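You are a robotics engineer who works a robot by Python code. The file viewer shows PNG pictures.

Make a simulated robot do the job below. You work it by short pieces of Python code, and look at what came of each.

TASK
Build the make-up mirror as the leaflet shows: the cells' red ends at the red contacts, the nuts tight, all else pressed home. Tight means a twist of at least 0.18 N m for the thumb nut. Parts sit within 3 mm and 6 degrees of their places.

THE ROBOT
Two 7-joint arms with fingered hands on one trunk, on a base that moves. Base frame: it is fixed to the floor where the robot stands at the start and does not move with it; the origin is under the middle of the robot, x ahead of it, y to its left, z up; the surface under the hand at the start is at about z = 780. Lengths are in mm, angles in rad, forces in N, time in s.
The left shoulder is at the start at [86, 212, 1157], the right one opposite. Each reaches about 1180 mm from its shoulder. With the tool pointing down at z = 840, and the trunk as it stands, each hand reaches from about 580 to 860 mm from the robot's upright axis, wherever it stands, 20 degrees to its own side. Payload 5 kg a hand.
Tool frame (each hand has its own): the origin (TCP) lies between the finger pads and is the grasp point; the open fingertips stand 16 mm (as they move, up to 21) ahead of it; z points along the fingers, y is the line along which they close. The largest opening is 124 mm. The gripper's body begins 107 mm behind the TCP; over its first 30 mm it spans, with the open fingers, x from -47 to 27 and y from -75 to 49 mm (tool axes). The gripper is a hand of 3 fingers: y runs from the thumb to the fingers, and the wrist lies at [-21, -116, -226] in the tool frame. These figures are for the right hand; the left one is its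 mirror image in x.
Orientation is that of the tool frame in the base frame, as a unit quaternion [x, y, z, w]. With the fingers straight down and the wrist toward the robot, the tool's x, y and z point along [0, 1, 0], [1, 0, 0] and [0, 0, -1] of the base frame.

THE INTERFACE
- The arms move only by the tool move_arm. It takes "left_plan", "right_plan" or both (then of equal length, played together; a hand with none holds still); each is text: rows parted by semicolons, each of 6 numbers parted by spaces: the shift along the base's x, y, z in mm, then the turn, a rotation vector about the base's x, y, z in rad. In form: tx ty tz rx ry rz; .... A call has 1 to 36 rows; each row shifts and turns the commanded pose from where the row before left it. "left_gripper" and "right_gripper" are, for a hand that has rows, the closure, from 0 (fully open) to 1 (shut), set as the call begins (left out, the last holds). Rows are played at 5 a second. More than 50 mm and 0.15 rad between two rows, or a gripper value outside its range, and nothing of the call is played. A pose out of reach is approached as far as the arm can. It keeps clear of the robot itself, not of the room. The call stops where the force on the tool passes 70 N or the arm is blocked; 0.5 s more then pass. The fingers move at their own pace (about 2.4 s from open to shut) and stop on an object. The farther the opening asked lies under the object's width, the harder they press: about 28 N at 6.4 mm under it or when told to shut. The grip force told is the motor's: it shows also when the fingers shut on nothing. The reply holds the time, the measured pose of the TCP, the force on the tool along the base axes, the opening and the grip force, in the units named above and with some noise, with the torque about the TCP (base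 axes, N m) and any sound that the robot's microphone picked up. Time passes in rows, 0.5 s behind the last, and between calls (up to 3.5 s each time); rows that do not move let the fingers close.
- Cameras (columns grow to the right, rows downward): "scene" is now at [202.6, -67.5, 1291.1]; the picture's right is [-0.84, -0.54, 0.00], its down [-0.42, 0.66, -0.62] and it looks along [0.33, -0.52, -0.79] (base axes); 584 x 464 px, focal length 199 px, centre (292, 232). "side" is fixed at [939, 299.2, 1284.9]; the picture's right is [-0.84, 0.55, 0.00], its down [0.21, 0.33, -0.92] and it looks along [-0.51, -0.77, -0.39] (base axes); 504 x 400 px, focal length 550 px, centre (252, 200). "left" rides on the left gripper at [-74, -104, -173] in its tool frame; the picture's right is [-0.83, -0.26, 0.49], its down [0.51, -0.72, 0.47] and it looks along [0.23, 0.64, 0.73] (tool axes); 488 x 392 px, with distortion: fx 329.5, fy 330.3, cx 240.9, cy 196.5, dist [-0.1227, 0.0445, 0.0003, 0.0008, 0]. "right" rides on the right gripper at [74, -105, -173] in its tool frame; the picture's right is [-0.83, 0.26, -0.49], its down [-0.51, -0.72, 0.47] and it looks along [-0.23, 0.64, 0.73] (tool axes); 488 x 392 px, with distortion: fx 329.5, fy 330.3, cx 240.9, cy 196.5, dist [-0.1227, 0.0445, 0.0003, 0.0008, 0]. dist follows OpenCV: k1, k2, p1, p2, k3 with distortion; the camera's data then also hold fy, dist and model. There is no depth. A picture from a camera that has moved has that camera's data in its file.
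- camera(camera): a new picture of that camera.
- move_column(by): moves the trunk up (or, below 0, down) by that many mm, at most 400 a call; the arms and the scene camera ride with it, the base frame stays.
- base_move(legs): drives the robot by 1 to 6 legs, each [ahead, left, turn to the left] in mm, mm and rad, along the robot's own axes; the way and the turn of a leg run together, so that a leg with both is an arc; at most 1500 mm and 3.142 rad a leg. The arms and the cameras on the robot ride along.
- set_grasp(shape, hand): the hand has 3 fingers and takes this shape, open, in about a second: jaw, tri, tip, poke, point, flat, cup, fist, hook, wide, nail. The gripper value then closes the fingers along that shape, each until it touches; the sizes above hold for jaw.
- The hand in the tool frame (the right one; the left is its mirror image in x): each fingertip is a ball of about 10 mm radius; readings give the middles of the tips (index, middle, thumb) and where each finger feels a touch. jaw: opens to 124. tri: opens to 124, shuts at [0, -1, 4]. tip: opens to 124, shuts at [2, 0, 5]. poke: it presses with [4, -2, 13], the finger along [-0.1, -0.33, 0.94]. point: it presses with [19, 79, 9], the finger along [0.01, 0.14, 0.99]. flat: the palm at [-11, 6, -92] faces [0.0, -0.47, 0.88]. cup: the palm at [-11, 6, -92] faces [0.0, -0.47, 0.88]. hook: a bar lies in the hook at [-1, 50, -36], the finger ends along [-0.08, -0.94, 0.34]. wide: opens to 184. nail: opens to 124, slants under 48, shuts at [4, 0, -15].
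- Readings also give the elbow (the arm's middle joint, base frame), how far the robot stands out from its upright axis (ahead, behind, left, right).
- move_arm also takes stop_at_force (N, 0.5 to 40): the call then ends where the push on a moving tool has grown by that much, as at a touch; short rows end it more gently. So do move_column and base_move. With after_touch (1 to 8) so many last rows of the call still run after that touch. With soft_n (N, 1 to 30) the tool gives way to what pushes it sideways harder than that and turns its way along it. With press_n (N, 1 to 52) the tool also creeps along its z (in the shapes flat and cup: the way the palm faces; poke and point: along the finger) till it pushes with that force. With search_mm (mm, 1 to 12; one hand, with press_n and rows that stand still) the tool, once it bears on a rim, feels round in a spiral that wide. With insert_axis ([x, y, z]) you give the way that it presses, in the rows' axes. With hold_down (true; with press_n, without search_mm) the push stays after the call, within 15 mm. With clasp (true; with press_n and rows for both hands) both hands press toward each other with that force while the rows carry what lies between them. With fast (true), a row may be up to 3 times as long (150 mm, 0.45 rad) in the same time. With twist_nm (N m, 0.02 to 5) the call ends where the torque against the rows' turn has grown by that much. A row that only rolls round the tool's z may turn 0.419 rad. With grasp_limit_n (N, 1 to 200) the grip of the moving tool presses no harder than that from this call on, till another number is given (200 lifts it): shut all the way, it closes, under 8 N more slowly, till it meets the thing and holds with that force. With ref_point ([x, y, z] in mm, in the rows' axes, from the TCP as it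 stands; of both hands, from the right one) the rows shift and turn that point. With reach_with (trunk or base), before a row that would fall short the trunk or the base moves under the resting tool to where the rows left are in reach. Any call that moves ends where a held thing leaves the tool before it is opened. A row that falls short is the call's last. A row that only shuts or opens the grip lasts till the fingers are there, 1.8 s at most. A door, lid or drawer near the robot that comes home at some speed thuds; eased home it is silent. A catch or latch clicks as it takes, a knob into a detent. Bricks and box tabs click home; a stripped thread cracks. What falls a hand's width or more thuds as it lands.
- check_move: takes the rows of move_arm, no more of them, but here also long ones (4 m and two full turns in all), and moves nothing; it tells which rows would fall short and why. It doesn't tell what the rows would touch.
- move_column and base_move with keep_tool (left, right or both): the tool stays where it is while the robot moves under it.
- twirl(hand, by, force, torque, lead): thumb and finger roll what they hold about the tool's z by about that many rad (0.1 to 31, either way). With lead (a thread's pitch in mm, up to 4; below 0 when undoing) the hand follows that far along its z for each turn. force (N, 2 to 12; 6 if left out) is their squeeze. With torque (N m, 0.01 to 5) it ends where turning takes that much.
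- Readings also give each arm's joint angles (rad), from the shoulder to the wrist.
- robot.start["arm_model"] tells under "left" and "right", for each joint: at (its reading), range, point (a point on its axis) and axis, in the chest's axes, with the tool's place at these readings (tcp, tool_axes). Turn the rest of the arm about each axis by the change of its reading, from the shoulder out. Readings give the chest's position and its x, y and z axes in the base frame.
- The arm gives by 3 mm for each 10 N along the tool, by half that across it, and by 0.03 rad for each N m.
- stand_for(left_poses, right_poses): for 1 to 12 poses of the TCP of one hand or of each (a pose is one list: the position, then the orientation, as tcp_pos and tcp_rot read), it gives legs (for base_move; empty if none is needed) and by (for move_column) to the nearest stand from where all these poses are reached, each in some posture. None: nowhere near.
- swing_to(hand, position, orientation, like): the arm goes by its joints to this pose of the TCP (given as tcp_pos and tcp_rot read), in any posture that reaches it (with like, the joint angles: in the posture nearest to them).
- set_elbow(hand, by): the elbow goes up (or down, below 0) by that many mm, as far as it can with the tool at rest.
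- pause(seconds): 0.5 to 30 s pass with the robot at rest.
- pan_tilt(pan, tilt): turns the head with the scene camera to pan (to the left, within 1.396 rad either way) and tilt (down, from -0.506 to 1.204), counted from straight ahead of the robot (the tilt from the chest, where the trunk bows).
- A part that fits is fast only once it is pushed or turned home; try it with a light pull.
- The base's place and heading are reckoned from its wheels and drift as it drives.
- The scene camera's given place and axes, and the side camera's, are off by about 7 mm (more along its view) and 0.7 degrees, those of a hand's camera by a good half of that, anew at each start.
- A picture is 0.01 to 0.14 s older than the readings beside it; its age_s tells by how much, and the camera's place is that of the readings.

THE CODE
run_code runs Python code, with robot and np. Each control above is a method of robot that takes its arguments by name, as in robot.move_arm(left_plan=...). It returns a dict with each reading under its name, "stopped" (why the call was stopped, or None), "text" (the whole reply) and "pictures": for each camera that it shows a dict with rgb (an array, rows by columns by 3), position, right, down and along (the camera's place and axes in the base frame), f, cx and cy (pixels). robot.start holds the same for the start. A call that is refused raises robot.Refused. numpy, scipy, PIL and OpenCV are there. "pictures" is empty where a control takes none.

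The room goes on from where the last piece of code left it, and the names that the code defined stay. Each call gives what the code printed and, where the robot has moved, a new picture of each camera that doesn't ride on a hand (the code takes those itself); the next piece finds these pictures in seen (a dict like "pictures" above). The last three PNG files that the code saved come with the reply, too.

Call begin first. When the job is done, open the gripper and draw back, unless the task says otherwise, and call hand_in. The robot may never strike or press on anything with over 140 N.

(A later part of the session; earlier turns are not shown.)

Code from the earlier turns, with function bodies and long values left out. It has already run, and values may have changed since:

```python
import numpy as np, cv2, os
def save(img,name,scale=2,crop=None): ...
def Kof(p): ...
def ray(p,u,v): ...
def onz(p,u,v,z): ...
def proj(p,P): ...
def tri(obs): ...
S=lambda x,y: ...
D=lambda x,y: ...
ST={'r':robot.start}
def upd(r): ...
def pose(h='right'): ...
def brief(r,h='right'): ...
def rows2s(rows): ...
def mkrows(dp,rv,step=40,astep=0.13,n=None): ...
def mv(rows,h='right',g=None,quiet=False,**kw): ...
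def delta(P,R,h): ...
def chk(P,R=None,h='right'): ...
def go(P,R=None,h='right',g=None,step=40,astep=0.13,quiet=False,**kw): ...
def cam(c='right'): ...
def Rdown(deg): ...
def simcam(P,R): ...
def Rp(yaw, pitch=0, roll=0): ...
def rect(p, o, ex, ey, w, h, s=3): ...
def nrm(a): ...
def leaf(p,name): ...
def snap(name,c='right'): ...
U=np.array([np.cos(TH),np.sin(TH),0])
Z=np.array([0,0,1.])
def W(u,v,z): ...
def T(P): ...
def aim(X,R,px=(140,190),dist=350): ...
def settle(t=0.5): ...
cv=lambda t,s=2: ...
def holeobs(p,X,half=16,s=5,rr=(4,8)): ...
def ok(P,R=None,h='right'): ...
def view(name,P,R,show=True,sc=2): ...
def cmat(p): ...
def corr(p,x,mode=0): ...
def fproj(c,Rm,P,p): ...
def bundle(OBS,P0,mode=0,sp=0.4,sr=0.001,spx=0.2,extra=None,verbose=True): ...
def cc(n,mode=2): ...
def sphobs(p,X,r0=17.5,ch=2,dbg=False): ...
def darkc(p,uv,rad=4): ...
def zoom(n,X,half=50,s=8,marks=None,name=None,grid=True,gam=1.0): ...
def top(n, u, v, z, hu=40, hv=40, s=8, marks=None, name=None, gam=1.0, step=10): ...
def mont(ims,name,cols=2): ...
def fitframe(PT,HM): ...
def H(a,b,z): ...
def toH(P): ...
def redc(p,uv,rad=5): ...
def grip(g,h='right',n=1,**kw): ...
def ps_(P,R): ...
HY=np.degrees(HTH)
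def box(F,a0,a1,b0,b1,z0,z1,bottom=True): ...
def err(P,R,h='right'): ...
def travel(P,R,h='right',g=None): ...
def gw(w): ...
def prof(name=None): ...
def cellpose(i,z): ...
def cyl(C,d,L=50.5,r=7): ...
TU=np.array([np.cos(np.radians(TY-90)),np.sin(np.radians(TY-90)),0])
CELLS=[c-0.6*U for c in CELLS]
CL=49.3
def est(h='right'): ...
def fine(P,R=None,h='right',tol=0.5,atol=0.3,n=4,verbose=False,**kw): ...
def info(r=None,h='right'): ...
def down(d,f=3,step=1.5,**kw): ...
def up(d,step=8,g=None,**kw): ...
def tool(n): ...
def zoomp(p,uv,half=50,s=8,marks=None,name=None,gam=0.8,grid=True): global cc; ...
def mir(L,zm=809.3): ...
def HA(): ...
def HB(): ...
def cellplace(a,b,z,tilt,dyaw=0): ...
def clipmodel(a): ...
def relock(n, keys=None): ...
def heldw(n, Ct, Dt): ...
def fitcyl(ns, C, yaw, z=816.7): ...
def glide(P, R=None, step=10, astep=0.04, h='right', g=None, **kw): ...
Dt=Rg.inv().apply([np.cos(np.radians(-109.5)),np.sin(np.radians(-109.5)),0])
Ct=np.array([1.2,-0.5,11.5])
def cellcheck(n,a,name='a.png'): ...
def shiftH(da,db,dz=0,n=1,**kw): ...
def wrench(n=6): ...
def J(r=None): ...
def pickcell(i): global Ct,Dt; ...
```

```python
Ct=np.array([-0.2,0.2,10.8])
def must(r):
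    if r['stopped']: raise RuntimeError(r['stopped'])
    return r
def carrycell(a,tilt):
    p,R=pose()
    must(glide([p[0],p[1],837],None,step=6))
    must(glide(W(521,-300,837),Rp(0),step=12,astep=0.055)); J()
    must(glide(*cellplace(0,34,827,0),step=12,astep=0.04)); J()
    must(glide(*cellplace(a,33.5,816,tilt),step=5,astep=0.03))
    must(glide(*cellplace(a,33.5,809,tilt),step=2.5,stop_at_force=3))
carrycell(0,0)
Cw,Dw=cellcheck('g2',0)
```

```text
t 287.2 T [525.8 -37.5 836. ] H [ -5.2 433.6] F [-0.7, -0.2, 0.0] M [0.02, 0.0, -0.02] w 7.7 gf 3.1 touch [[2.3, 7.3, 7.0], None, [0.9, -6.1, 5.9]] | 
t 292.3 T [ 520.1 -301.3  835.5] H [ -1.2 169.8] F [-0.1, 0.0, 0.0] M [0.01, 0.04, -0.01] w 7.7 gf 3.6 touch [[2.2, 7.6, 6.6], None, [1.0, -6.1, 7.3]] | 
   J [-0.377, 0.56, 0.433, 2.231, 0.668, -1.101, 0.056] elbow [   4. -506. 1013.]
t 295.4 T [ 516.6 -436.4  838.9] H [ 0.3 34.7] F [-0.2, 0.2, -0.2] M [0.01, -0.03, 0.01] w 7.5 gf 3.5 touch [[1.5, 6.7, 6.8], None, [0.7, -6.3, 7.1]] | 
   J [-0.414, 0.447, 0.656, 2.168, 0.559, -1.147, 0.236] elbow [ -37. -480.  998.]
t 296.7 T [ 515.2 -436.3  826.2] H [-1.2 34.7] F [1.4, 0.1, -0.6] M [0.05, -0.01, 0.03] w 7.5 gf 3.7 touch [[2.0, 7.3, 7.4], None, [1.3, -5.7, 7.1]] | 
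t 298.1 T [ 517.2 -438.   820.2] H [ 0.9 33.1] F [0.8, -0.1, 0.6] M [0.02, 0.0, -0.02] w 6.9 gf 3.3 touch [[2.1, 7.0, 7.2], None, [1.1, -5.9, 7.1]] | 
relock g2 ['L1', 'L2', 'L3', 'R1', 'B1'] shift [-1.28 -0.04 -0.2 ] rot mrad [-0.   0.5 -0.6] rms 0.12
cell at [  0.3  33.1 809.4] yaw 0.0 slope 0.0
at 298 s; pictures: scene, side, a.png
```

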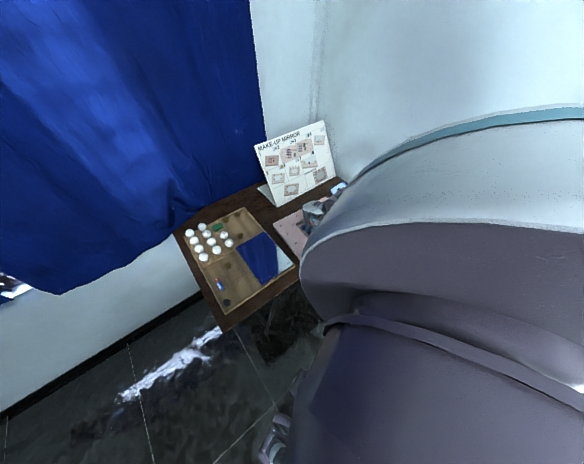

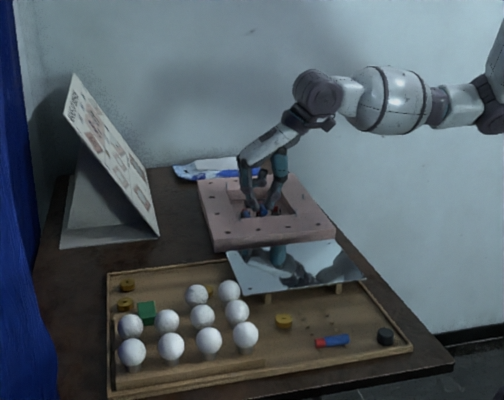

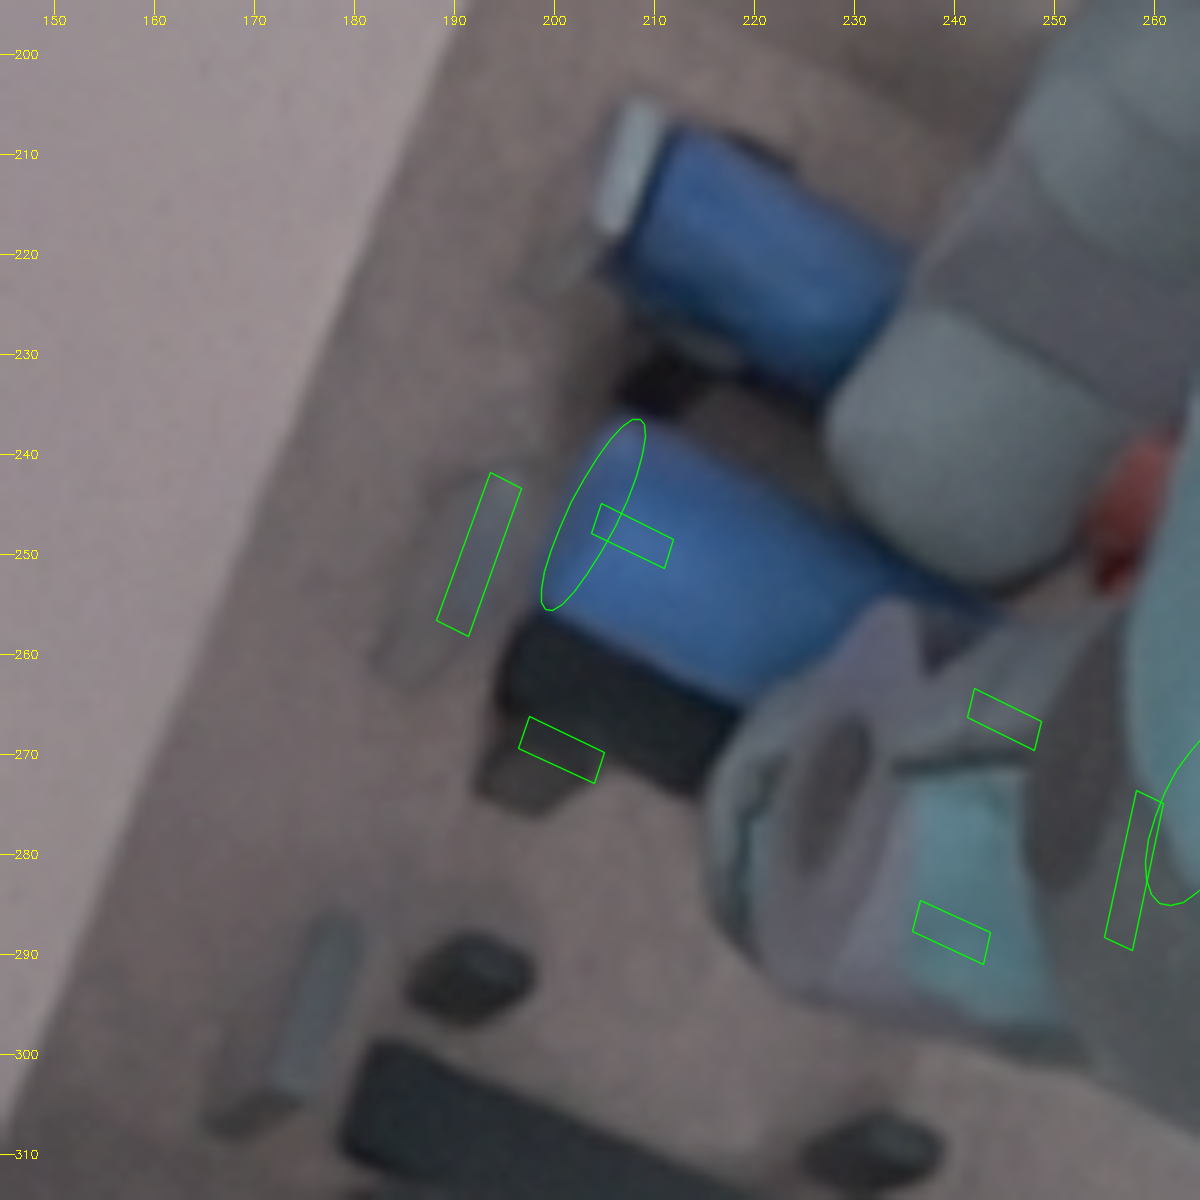

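```python
r=down(12,3,step=0.8); r=settle(0.6); info()
Cw,Dw=cellcheck('g3',0)
```

```text
t 301.1 T [ 514.7 -437.3  811.3] H [-1.6 33.7] F [0.8, -1.0, 0.3] M [0.0, 0.02, -0.04] w 6.8 gf 2.9 touch [[2.2, 6.4, 7.9], None, [0.2, -6.0, 7.0]] | stopped in row 13 (right hand): the force on the tool changed by as much as was asked; the commanded pose now lies on the row's line, as far along as the tool got
t 301.7 T [ 515.  -437.6  811.4] H [-1.3 33.4] F [-0.24, 0.48, 0.61] M [0.0, 0.02, 0.03] w 6.8 gf 3.0 touch [[2.5, 6.5, 8.1], None, [1.1, -6.7, 7.3]] | 
relock g3 ['L1', 'L2', 'L3', 'R1', 'B1'] shift [ 0.18  0.11 -0.17] rot mrad [-0.   0.2 -0.1] rms 0.17
cell at [ -0.   33.5 801. ] yaw 0.1 slope -0.0
at 302 s; pictures: scene, side, a.png
```

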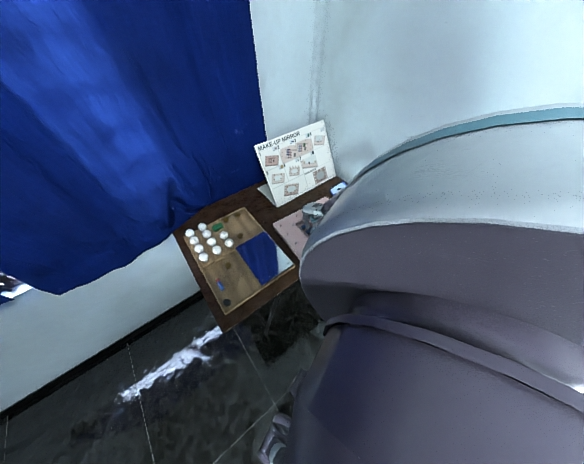

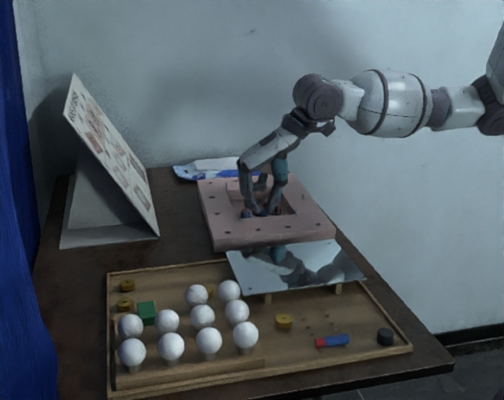

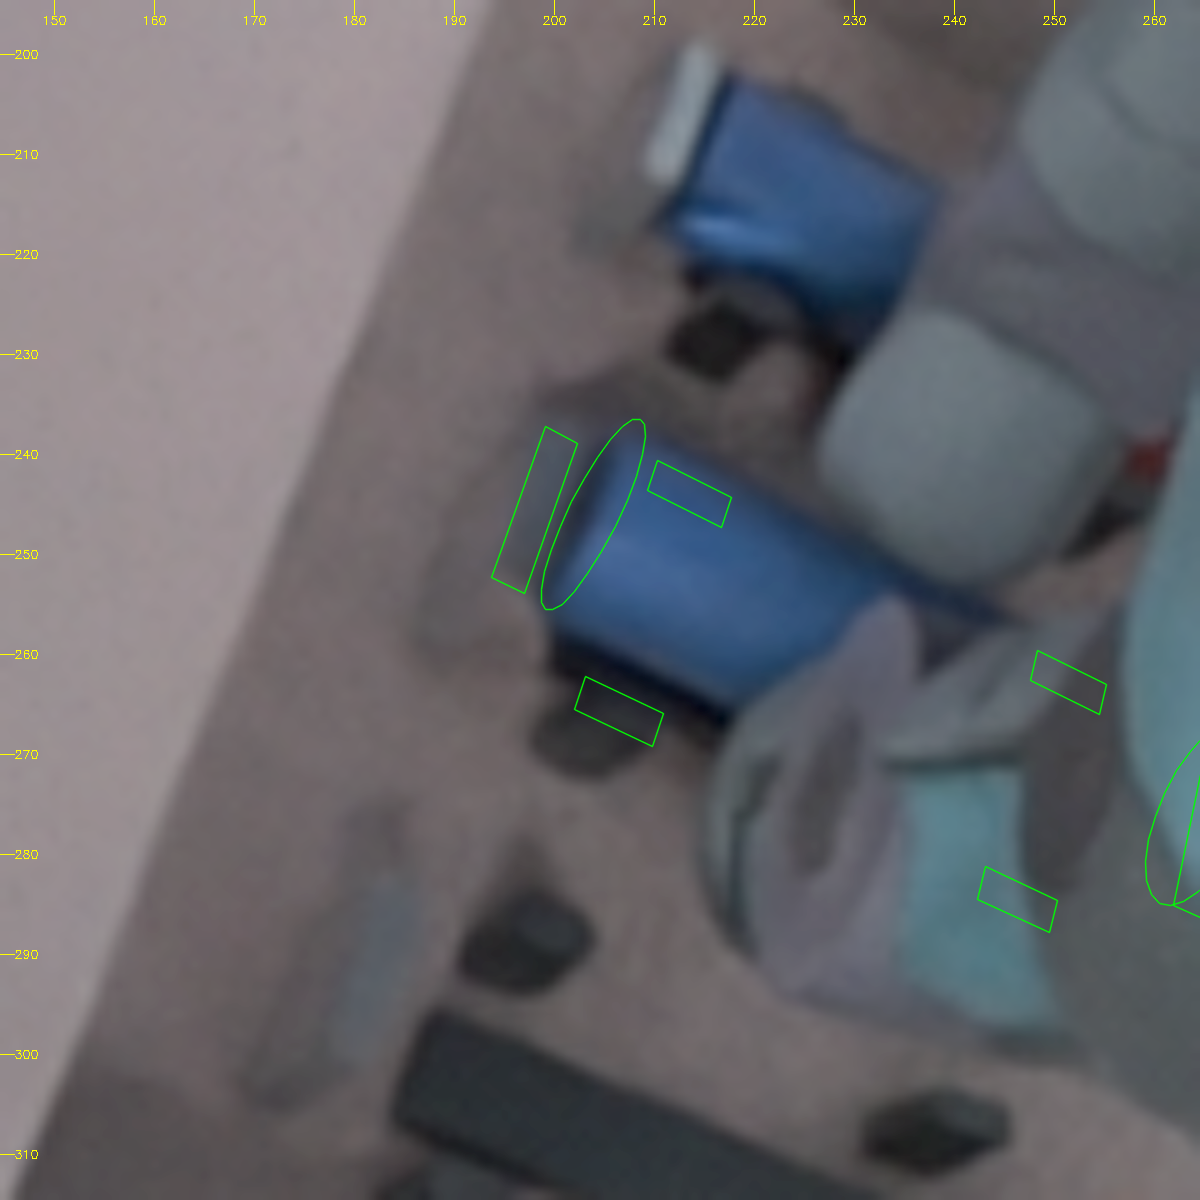

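```python
def pushhome(fmax=11,n=8,step=0.6):
    heard=False
    for i in range(n):
        r=mv([[0,0,-step,0,0,0]]*3+[[0]*6]*2,quiet=True); info()
        heard|='heard' in r['text']
        if r['stopped'] or r['right_mean force'][2]>fmax: break
    return heard
hd=pushhome(); print('heard',hd)
Cw,Dw=cellcheck('g4',0)
if hd:
    r=mv([[0,0,0.9,0,0,0]]*4+[[0]*6],quiet=True); info()
    r=grip(gw(13),n=2); info()
    r=mv([list(3*Z)+[0,0,0]]*5,quiet=True,stop_at_force=8); info()
    r=up(30)
    view('f2',H(0,-15,860),Rp(HY),show=False); relock('f2')
    zoom('f2',H(5,34,793),75,8,marks=cyl(H(34,33.8,793),HB(),CL)+cyl(H(0,33.8,793),HB(),CL),name='b.png',gam=0.7)
```

```text
t 302.9 T [ 515.  -437.6  810.8] H [-1.3 33.4] F [0.76, 0.99, 3.51] M [0.01, -0.03, 0.01] w 6.8 gf 3.0 touch [[2.3, 5.5, 7.7], None, [1.1, -5.8, 6.8]] | 
t 304.0 T [ 516.  -436.3  809.6] H [-0.4 34.7] F [-0.35, 1.04, 5.11] M [-0.01, 0.0, -0.03] w 6.8 gf 3.6 touch [[2.1, 6.8, 6.5], None, [1.2, -6.4, 7.6]] | 
t 305.1 T [ 515.8 -436.4  809.3] H [-0.6 34.6] F [0.55, 1.33, 5.5] M [0.01, 0.0, 0.04] w 6.8 gf 3.3 touch [[1.8, 7.4, 7.7], None, [1.2, -6.0, 6.6]] | 
t 306.2 T [ 516.4 -436.3  809. ] H [ 0.  34.8] F [-0.71, 1.52, 7.81] M [0.01, 0.01, 0.01] w 6.9 gf 3.6 touch [[1.9, 6.3, 7.0], None, [-0.5, -7.1, 7.4]] | 
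t 307.3 T [ 516.  -437.1  807.3] H [-0.3 34. ] F [0.34, 2.19, 9.42] M [0.03, -0.02, -0.01] w 7.2 gf 3.5 touch [[2.0, 6.6, 6.9], None, [-0.9, -6.4, 7.0]] | 
t 308.4 T [ 516.7 -437.7  806.7] H [ 0.3 33.4] F [0.55, 2.34, 8.84] M [0.06, -0.03, -0.01] w 7.3 gf 3.7 touch [[2.4, 7.2, 7.1], None, [0.5, -7.6, 6.8]] | heard: snap
t 309.5 T [ 516.6 -437.7  802.5] H [ 0.3 33.4] F [0.51, 1.94, 9.51] M [0.03, 0.01, 0.0] w 7.3 gf 3.6 touch [[2.5, 6.9, 7.3], None, [0.7, -7.4, 6.9]] | 
t 310.6 T [ 517.5 -438.3  803.1] H [ 1.2 32.8] F [-0.31, 1.17, 10.86] M [0.03, 0.01, 0.0] w 7.3 gf 3.3 touch [[1.3, 7.3, 5.7], None, [0.7, -7.5, 6.0]] | 
heard True
relock g4 ['L1', 'L2', 'L3', 'R1', 'B1'] shift [-0.55  0.75 -0.14] rot mrad [ 0.6 -0.8 -0.3] rms 0.21
cell at [  0.2  33.4 792.6] yaw 0.1 slope 0.1
t 311.7 T [ 517.4 -438.3  802.9] H [ 1.1 32.8] F [0.0, 2.4, 4.4] M [0.03, 0.0, 0.0] w 6.9 gf 3.6 touch [[2.3, 7.3, 6.0], None, [-0.7, -7.3, 6.1]] | 
t 314.1 T [ 517.4 -438.2  803.6] H [ 1.1 32.9] F [-0.31, 0.63, 0.35] M [-0.02, 0.03, 0.0] w 13.0 gf 0.1 touch [[2.3, 28.0, 4.1], None, None] | 
t 315.6 T [ 516.6 -438.7  815.3] H [ 0.3 32.4] F [-0.6, 0.5, -0.4] M [-0.02, 0.0, -0.01] w 14.9 gf 0.1 touch None | 
t 316.9 T [ 515.9 -438.4  846.5] H [-0.3 32.7] F [-0.5, 0.9, 0.0] M [-0.02, -0.01, 0.0] w 11.3 gf 0.0 touch None | 
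f2 [ 515.2 -485.7  859.4] elbow [ -42. -512. 1029.] None
relock f2 ['L2', 'L3', 'R1', 'R2', 'B1'] shift [-1.02 -0.02  0.4 ] rot mrad [-0. -0. -0.] rms 0.18
at 318 s; pictures: scene, side, a.png, b.png
```

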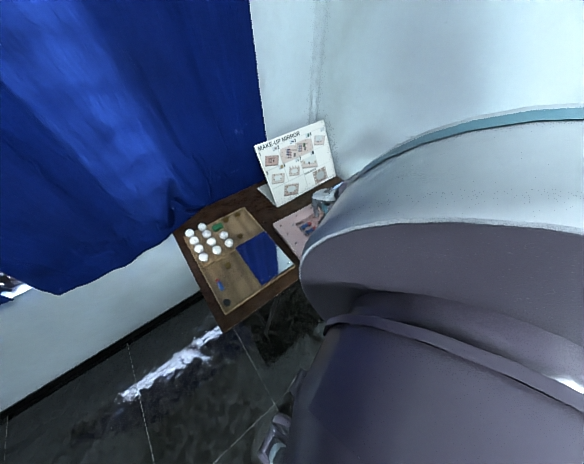

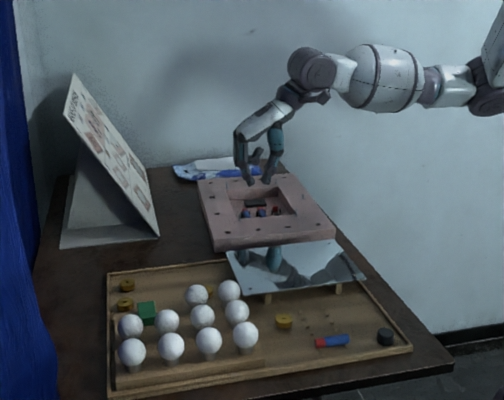

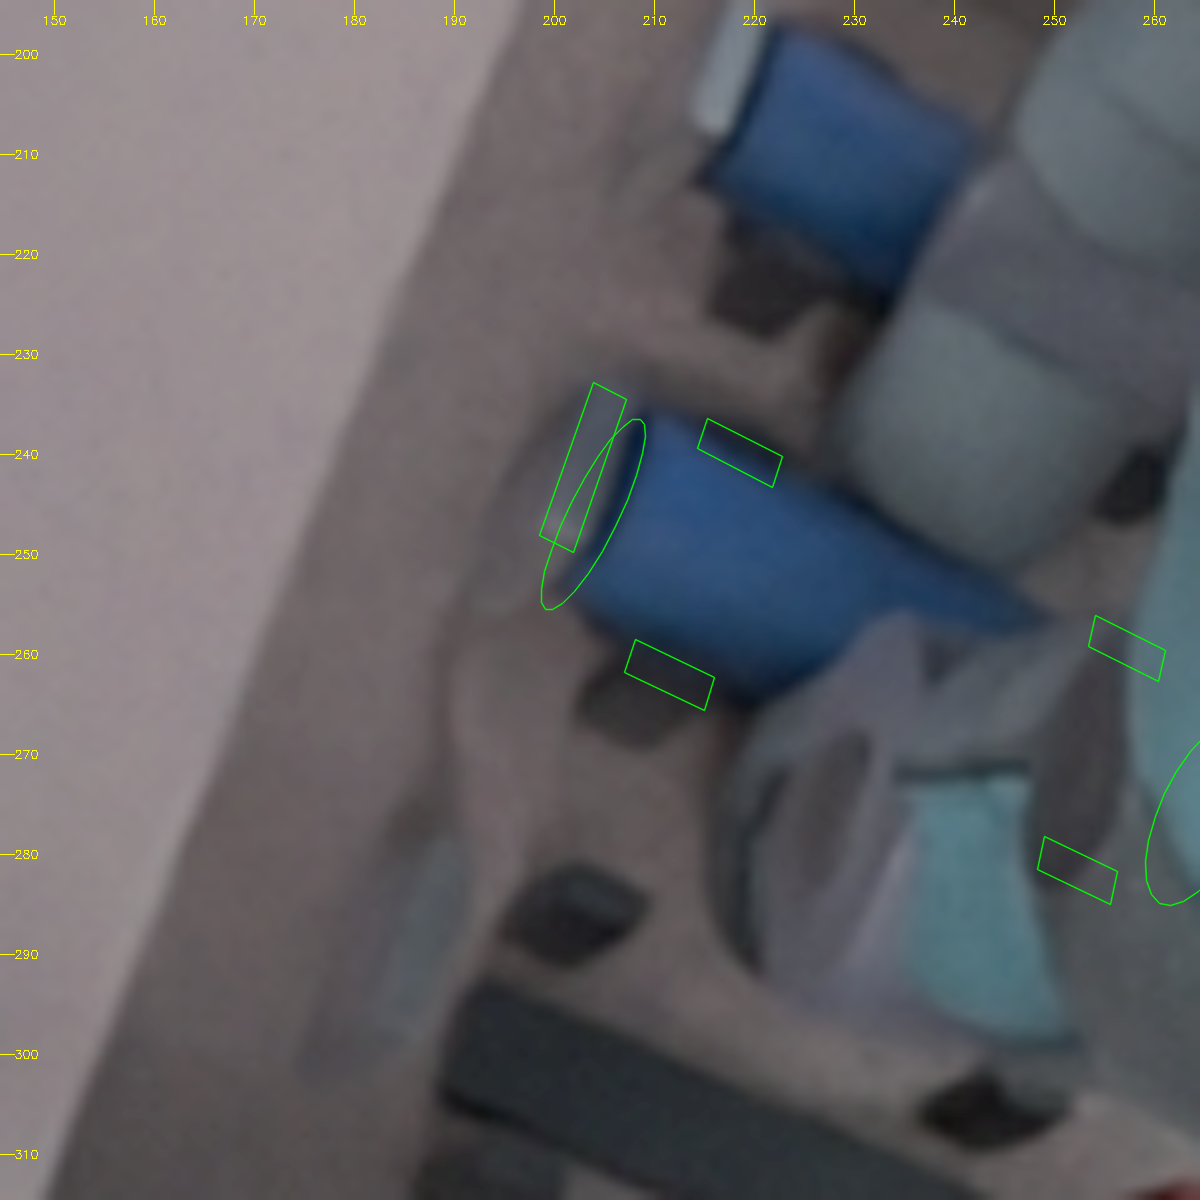

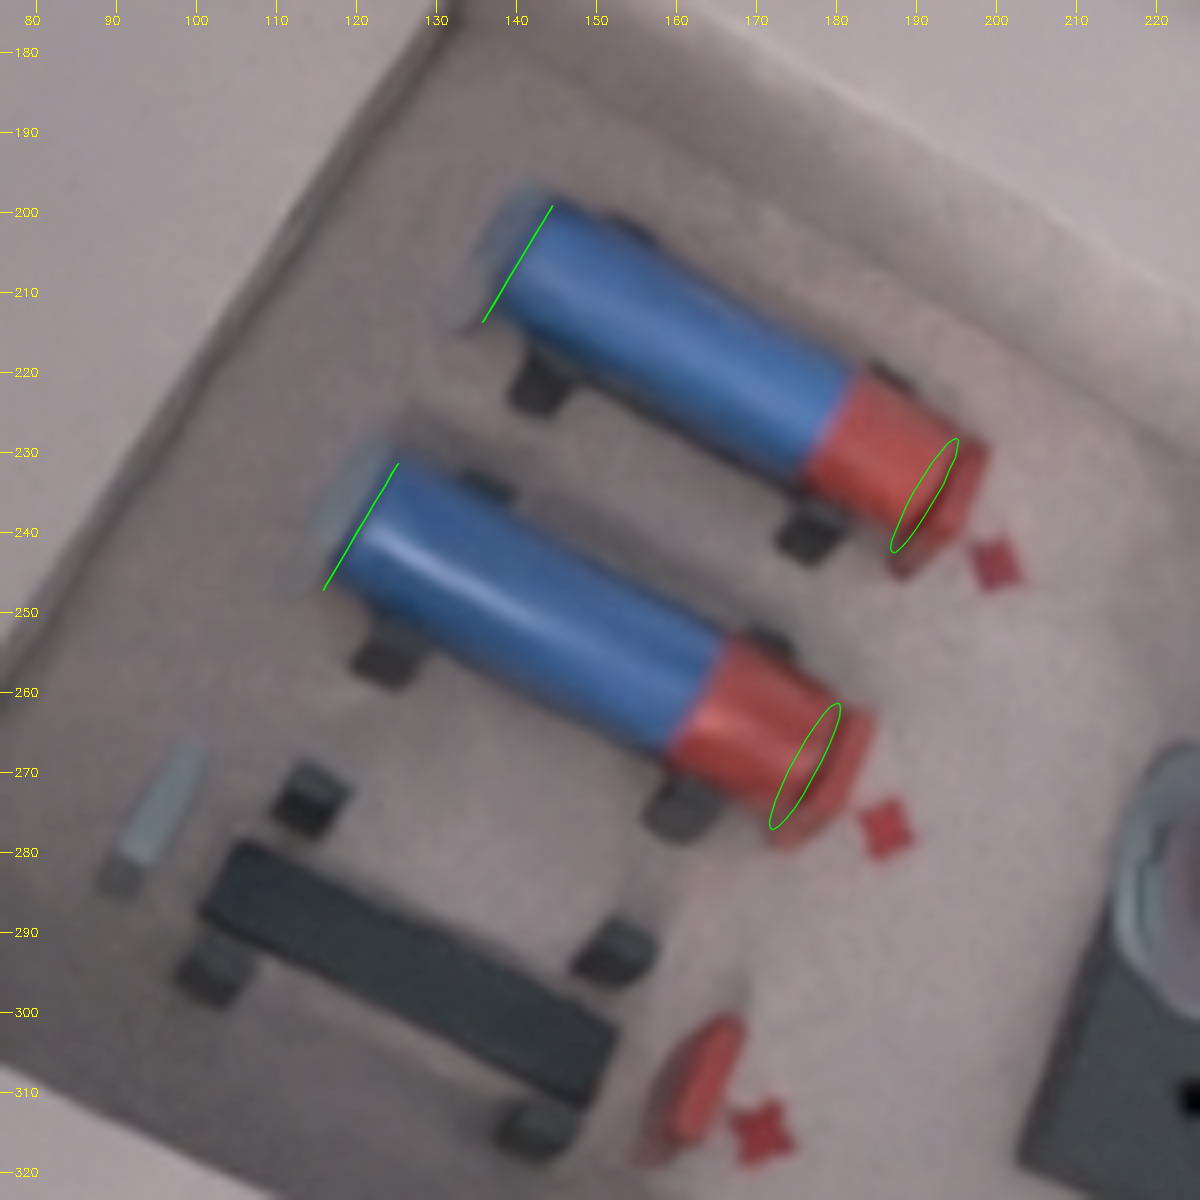

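```python
grip(gw(20),n=2)
must(glide(H(0,34,850),Rp(HY-3),step=25,astep=0.1))
must(glide(W(522,-300,850),Rp(0),step=25,astep=0.1))
must(glide(*cellpose(2,850),step=25,astep=0.1)); J()
must(glide(*cellpose(2,820),step=10))
P,R=cellpose(2,815); print(fine(P+0.5*U,R,n=3,tol=0.6))
pickcell(2)
```

```text
t 320.3 T [ 515.3 -438.4  851.2] H [-1.  32.6] F [0.3, -0.4, 0.1] M [0.0, 0.04, 0.0] w 17.6 gf 0.1 touch None | 
t 322.3 T [ 521.9 -298.4  850.4] H [  0.5 172.8] F [-0.3, 0.6, 0.3] M [-0.01, 0.0, -0.01] w 17.6 gf 0.0 touch None | 
t 325.8 T [526.1  -0.7 849.1] H [ -6.3 470.4] F [-0.4, -0.1, 0.2] M [-0.03, 0.0, 0.0] w 17.7 gf 0.1 touch None | 
   J [0.309, 0.716, -0.353, 2.059, 1.086, -1.271, -0.599] elbow [ 265. -454.  992.]
t 327.0 T [526.2   0.8 820.4] H [ -6.3 471.9] F [-0.2, -1.0, -0.3] M [0.01, -0.01, 0.06] w 17.7 gf 0.1 touch None | 
(array([0.36, 0.1 , 0.39]), array([0.14, 0.03, 0.19]))
t 332.9 T [525.5  -1.2 803.4] H [ -6.9 469.9] F [0.6, 0.4, 0.4] M [0.0, 0.01, 0.03] w 17.8 gf 0.1 touch [[6.2, 21.5, 16.8], None, None] | stopped in row 14 (right hand): the force on the tool changed by as much as was asked; the commanded pose now lies on the row's line, as far along as the tool got
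err [ 0.7  1.  -0.3]
t 334.6 T [525.6  -1.2 803.3] H [ -6.8 469.9] F [-0.05, 0.16, 0.56] M [0.0, -0.03, -0.04] w 7.9 gf 3.6 touch [[3.3, 6.6, 7.6], None, [0.7, -5.8, 7.0]] | 
[[2.6, 13.8, 5.5], [-12.7, -3.8, -64.8], [-0.7, -14.1, 4.1]]
Ct [ 0.467  0.995 10.685]
t 335.9 T [525.4   0.5 810.5] H [ -7.  471.6] F [-0.4, -0.5, 0.0] M [0.01, 0.0, -0.01] w 7.7 gf 3.2 touch [[1.9, 7.1, 6.8], None, [0.8, -6.7, 7.2]] | 
t 336.4 T [525.4   0.6 810.4] H [ -7.1 471.7] F [-0.33, 0.24, 0.0] M [-0.03, 0.0, -0.01] w 7.7 gf 3.3 touch [[2.4, 7.2, 7.0], None, [1.0, -5.7, 7.6]] | 
[[2.6, 13.8, 5.5], [-12.7, -3.8, -64.8], [-0.7, -14.1, 4.1]]
at 336 s; pictures: scene, side, a.png
```

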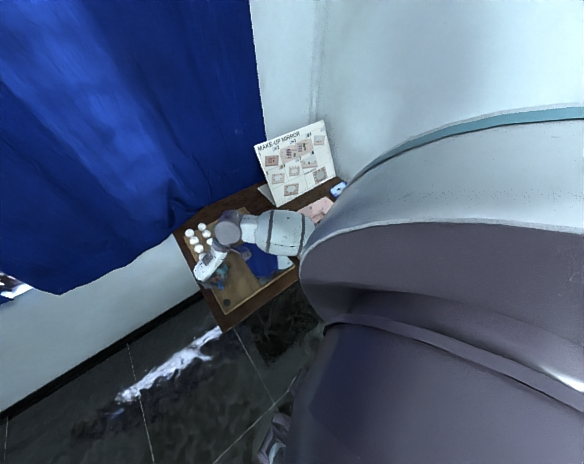

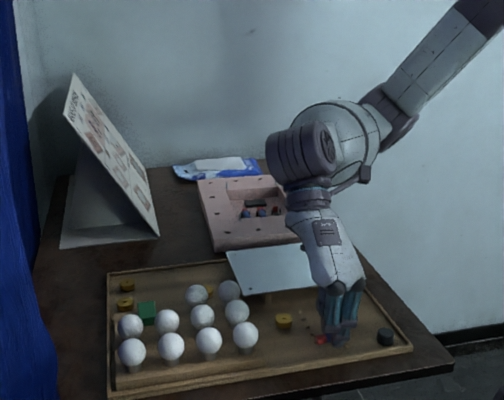

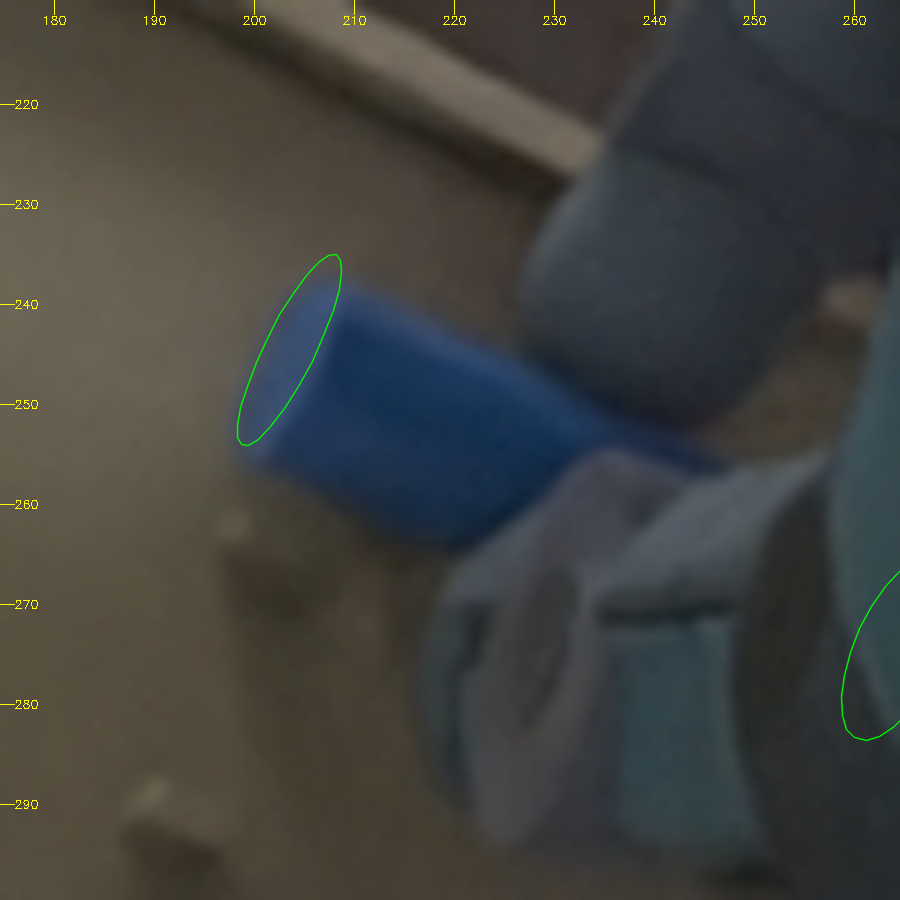

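```python
Ct=np.array([0.2,-0.1,10.8])
carrycell(-33.5,-8)
Cw,Dw=cellcheck('g5',-34)
```

```text
t 338.2 T [525.6   1.5 835.8] H [ -6.9 472.6] F [0.3, 0.0, -0.8] M [-0.02, 0.0, 0.01] w 7.2 gf 3.4 touch [[3.0, 6.7, 7.1], None, [0.6, -5.8, 6.6]] | 
t 344.1 T [ 520.5 -301.   837.1] H [ -0.8 170.1] F [0.4, -0.8, 0.6] M [0.02, 0.02, -0.03] w 6.3 gf 3.8 touch [[1.6, 7.1, 7.7], None, [1.4, -4.9, 7.1]] | 
   J [-0.396, 0.597, 0.412, 2.224, 0.66, -1.079, 0.087] elbow [   7. -520. 1024.]
t 347.3 T [ 518.5 -436.8  837.4] H [ 2.1 34.3] F [-0.7, -0.3, -0.8] M [0.0, -0.02, -0.02] w 6.3 gf 3.5 touch [[1.8, 7.0, 8.2], None, [1.0, -4.8, 6.9]] | 
   J [-0.438, 0.48, 0.642, 2.154, 0.569, -1.121, 0.274] elbow [ -36. -493. 1012.]
t 349.8 T [ 483.  -436.   825.6] H [-33.3  33.9] F [-0.3, -1.2, -0.4] M [0.01, -0.02, -0.05] w 6.3 gf 3.1 touch [[1.8, 7.1, 8.2], None, [0.5, -4.9, 7.0]] | 
t 351.2 T [ 485.5 -437.7  820. ] H [-30.8  32.2] F [0.0, -0.5, 0.0] M [-0.02, 0.0, 0.0] w 6.3 gf 3.8 touch [[1.8, 7.8, 7.5], None, [1.0, -4.4, 6.8]] | 
relock g5 ['L0', 'L1', 'L2', 'L3', 'R1', 'B1'] shift [-0.87  0.58  0.18] rot mrad [ 0.4  0.3 -1.3] rms 0.13
cell at [-34.1  32.6 809.4] yaw 0.4 slope -0.1
at 351 s; pictures: scene, side, a.png
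```

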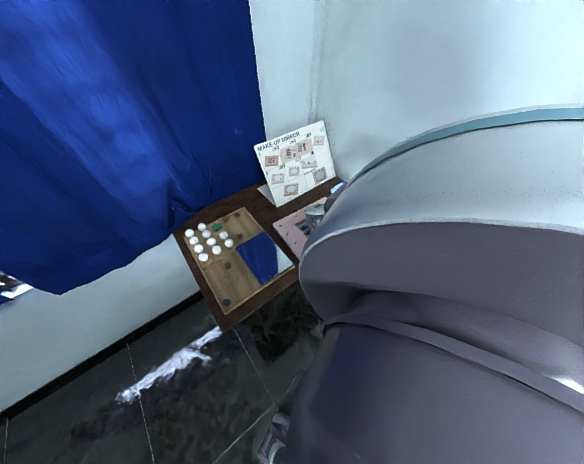

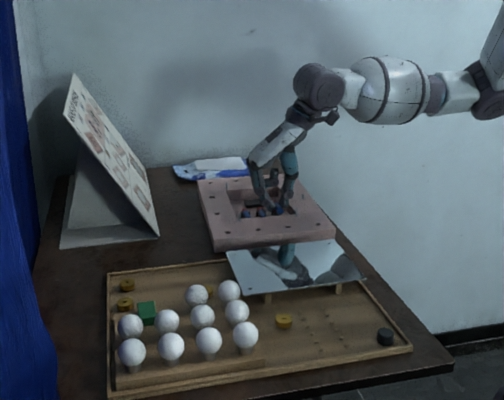

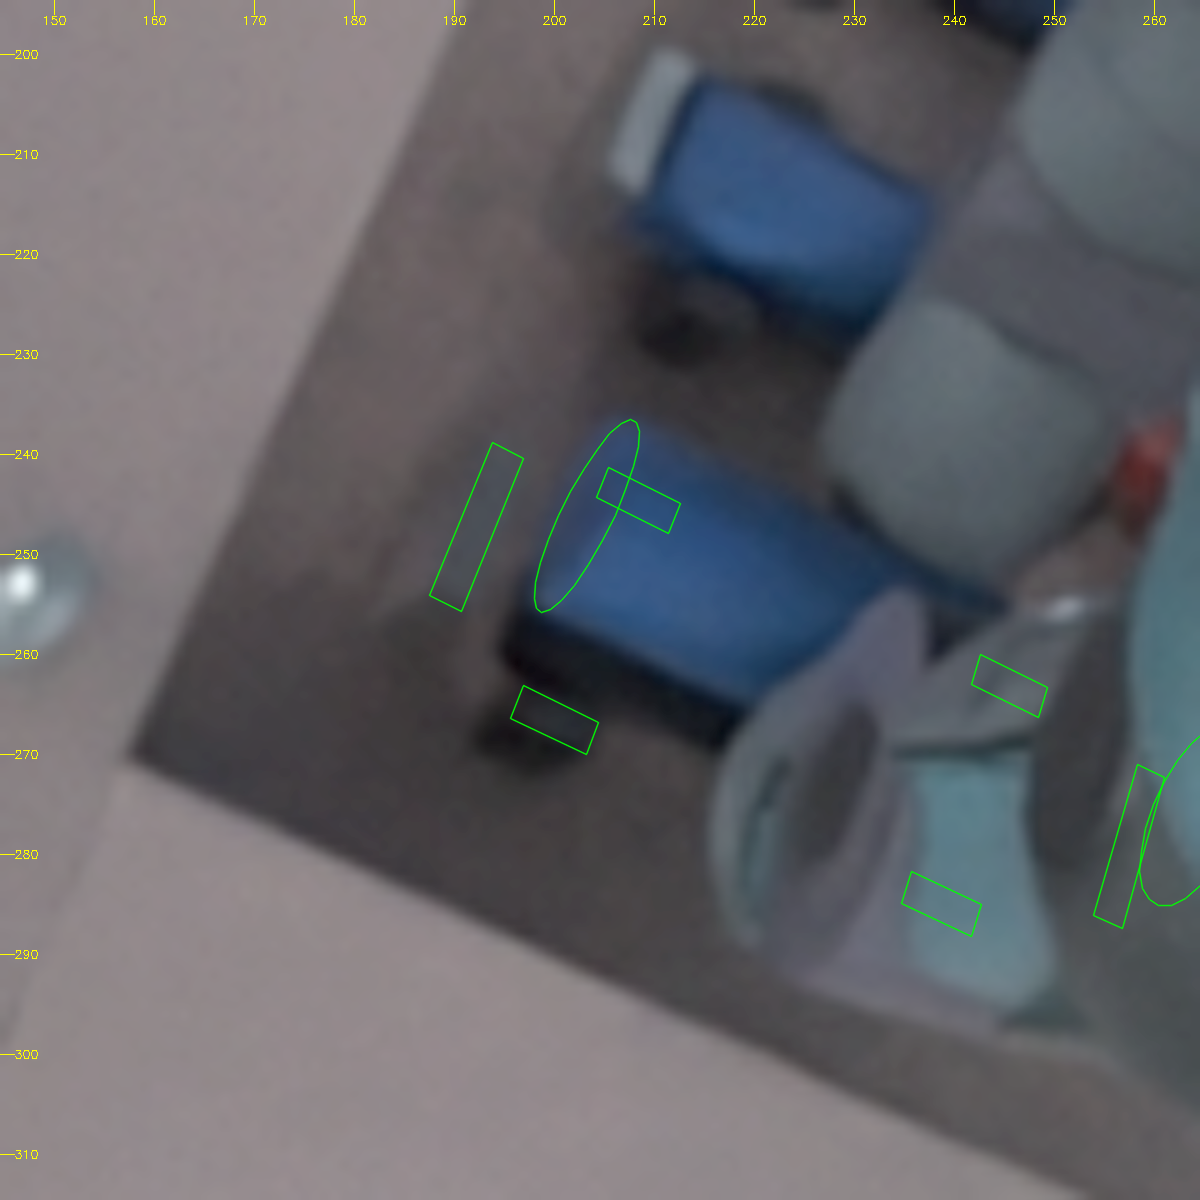

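```python
r=mv([list(0.2*HB()+0.1*HA()-0.8*Z)+[0,0,0]]*3+[[0,0,-0.8,0,0,0]]*12,quiet=True,stop_at_force=3); info(); r=settle(0.6); info()
Cw,Dw=cellcheck('g6',-34)
```

```text
t 354.3 T [ 484.7 -437.   811.9] H [-31.6  32.9] F [-0.5, 0.2, 0.6] M [-0.01, 0.02, 0.01] w 6.3 gf 3.4 touch [[1.7, 6.6, 7.8], None, [0.0, -5.8, 7.5]] | stopped in row 13 (right hand): the force on the tool changed by as much as was asked; the commanded pose now lies on the row's line, as far along as the tool got
t 354.9 T [ 484.7 -437.   811.9] H [-31.6  32.9] F [-0.22, -0.04, 0.95] M [-0.01, 0.04, -0.01] w 6.3 gf 3.4 touch [[1.9, 7.6, 8.0], None, [-0.2, -5.8, 7.6]] | 
relock g6 ['L0', 'L1', 'L2', 'L3', 'R1', 'B1'] shift [-0.36  0.1   0.6 ] rot mrad [ 0.9 -0.5 -1.1] rms 0.21
cell at [-33.7  33.7 802.4] yaw 0.4 slope -0.1
at 355 s; pictures: scene, side, a.png
```

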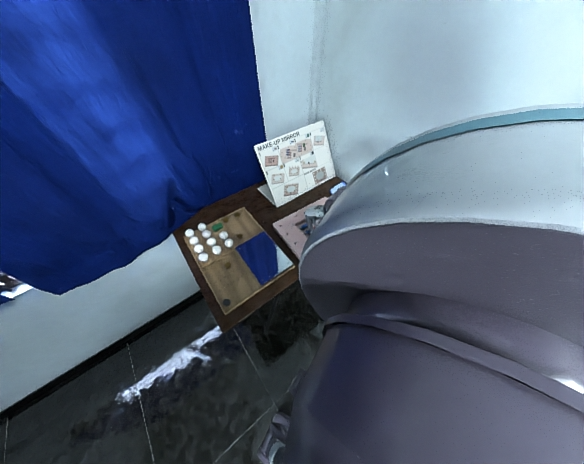

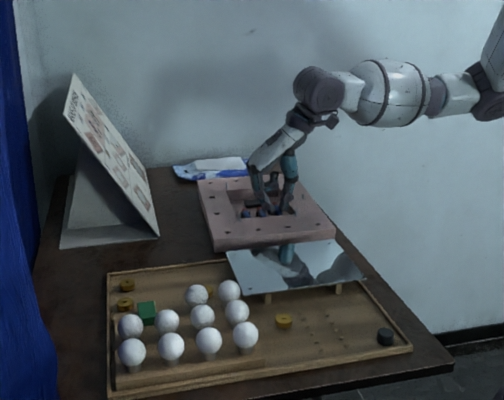

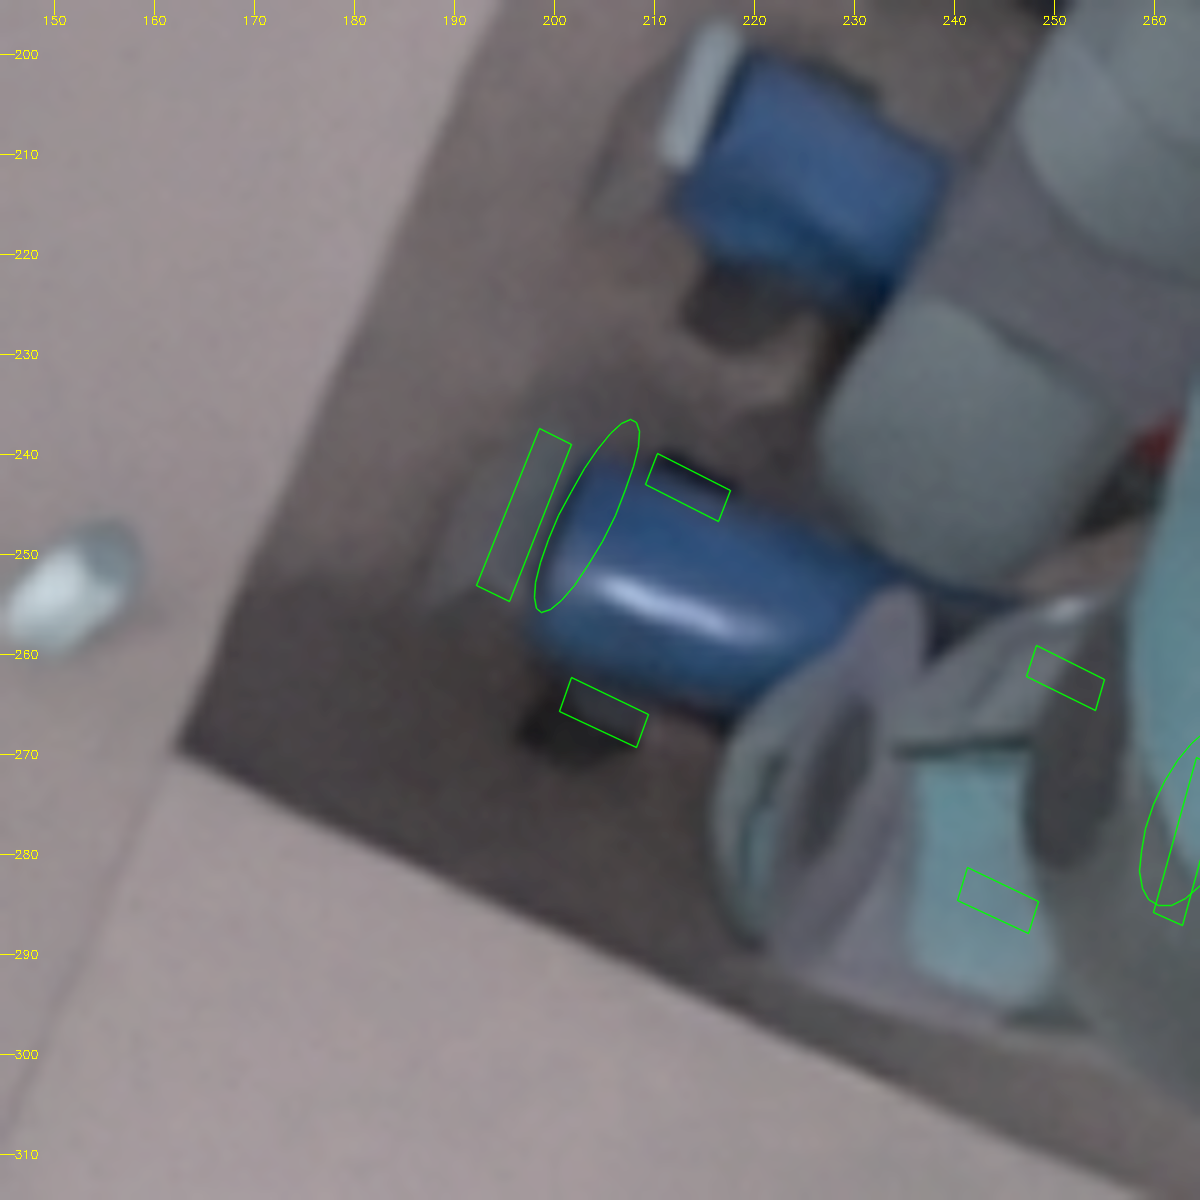

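```python
r=up(1.6,0.8); r=settle(0.5); info()
r=mv([list(0.4*HB())+[0,0,0]]*10,quiet=True,stop_at_force=1.5); info(); r=settle(0.6); info()
F=np.array(r['right_mean force']); print('Fa,Fb',F@HA(),F@HB())
Cw,Dw=cellcheck('g7',-34,'b.png')
r=mv([list(0.04*HB()-0.7*Z)+[0,0,0]]*14,quiet=True,stop_at_force=5); info(); r=settle(0.6); info()
Cw,Dw=cellcheck('g8',-34)
```

```text
t 355.5 T [ 484.5 -436.7  813.1] H [-31.8  33.2] F [1.0, 0.4, -0.6] M [-0.01, -0.01, 0.01] w 6.2 gf 3.2 touch [[1.8, 7.6, 8.5], None, [-0.6, -5.4, 7.4]] | 
t 356.0 T [ 484.4 -436.8  813.1] H [-31.9  33.1] F [-0.6, 0.19, 0.15] M [0.02, 0.02, -0.02] w 6.2 gf 3.1 touch [[1.3, 7.2, 8.9], None, [0.1, -4.2, 7.6]] | 
t 357.4 T [ 484.6 -436.5  813.1] H [-31.7  33.4] F [-1.5, -0.1, 0.5] M [-0.03, 0.0, -0.01] w 6.0 gf 3.5 touch [[2.4, 6.9, 8.4], None, [0.0, -4.9, 8.5]] | stopped in row 4 (right hand): the force on the tool changed by as much as was asked; the commanded pose now lies on the row's line, as far along as the tool got
t 358.0 T [ 484.6 -436.5  813.1] H [-31.7  33.4] F [-0.64, 0.07, 0.74] M [0.03, 0.05, 0.02] w 6.0 gf 3.7 touch [[2.1, 7.0, 9.5], None, [-0.2, -5.2, 8.5]] | 
Fa,Fb -0.6192825020794686 -0.17603744663619983
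relock g7 ['L0', 'L1', 'L2', 'R1', 'B1'] shift [-0.9   0.09  0.36] rot mrad [ 0.6 -0.4 -1.5] rms 0.14
cell at [-33.6  34.1 803.5] yaw 0.4 slope -0.1
t 359.8 T [ 484.8 -436.3  812.6] H [-31.6  33.6] F [-0.6, -0.2, 2.1] M [0.03, -0.01, 0.01] w 6.4 gf 3.5 touch [[2.6, 5.3, 9.1], None, [-0.8, -5.7, 7.5]] | stopped in row 6 (right hand): the force on the tool changed by as much as was asked; the commanded pose now lies on the row's line, as far along as the tool got
t 360.4 T [ 484.9 -436.4  812.6] H [-31.4  33.5] F [-0.81, -0.08, 2.69] M [-0.02, 0.01, 0.02] w 6.4 gf 3.7 touch [[2.5, 5.8, 9.1], None, [0.3, -6.5, 7.6]] | 
relock g8 ['L0', 'L1', 'L2', 'L3', 'R1', 'B1'] shift [-0.91  0.03  0.36] rot mrad [ 0.8 -0.4 -1.6] rms 0.16
cell at [-33.4  34.2 803. ] yaw 0.4 slope -0.1
at 360 s; pictures: scene, side, b.png, a.png
```

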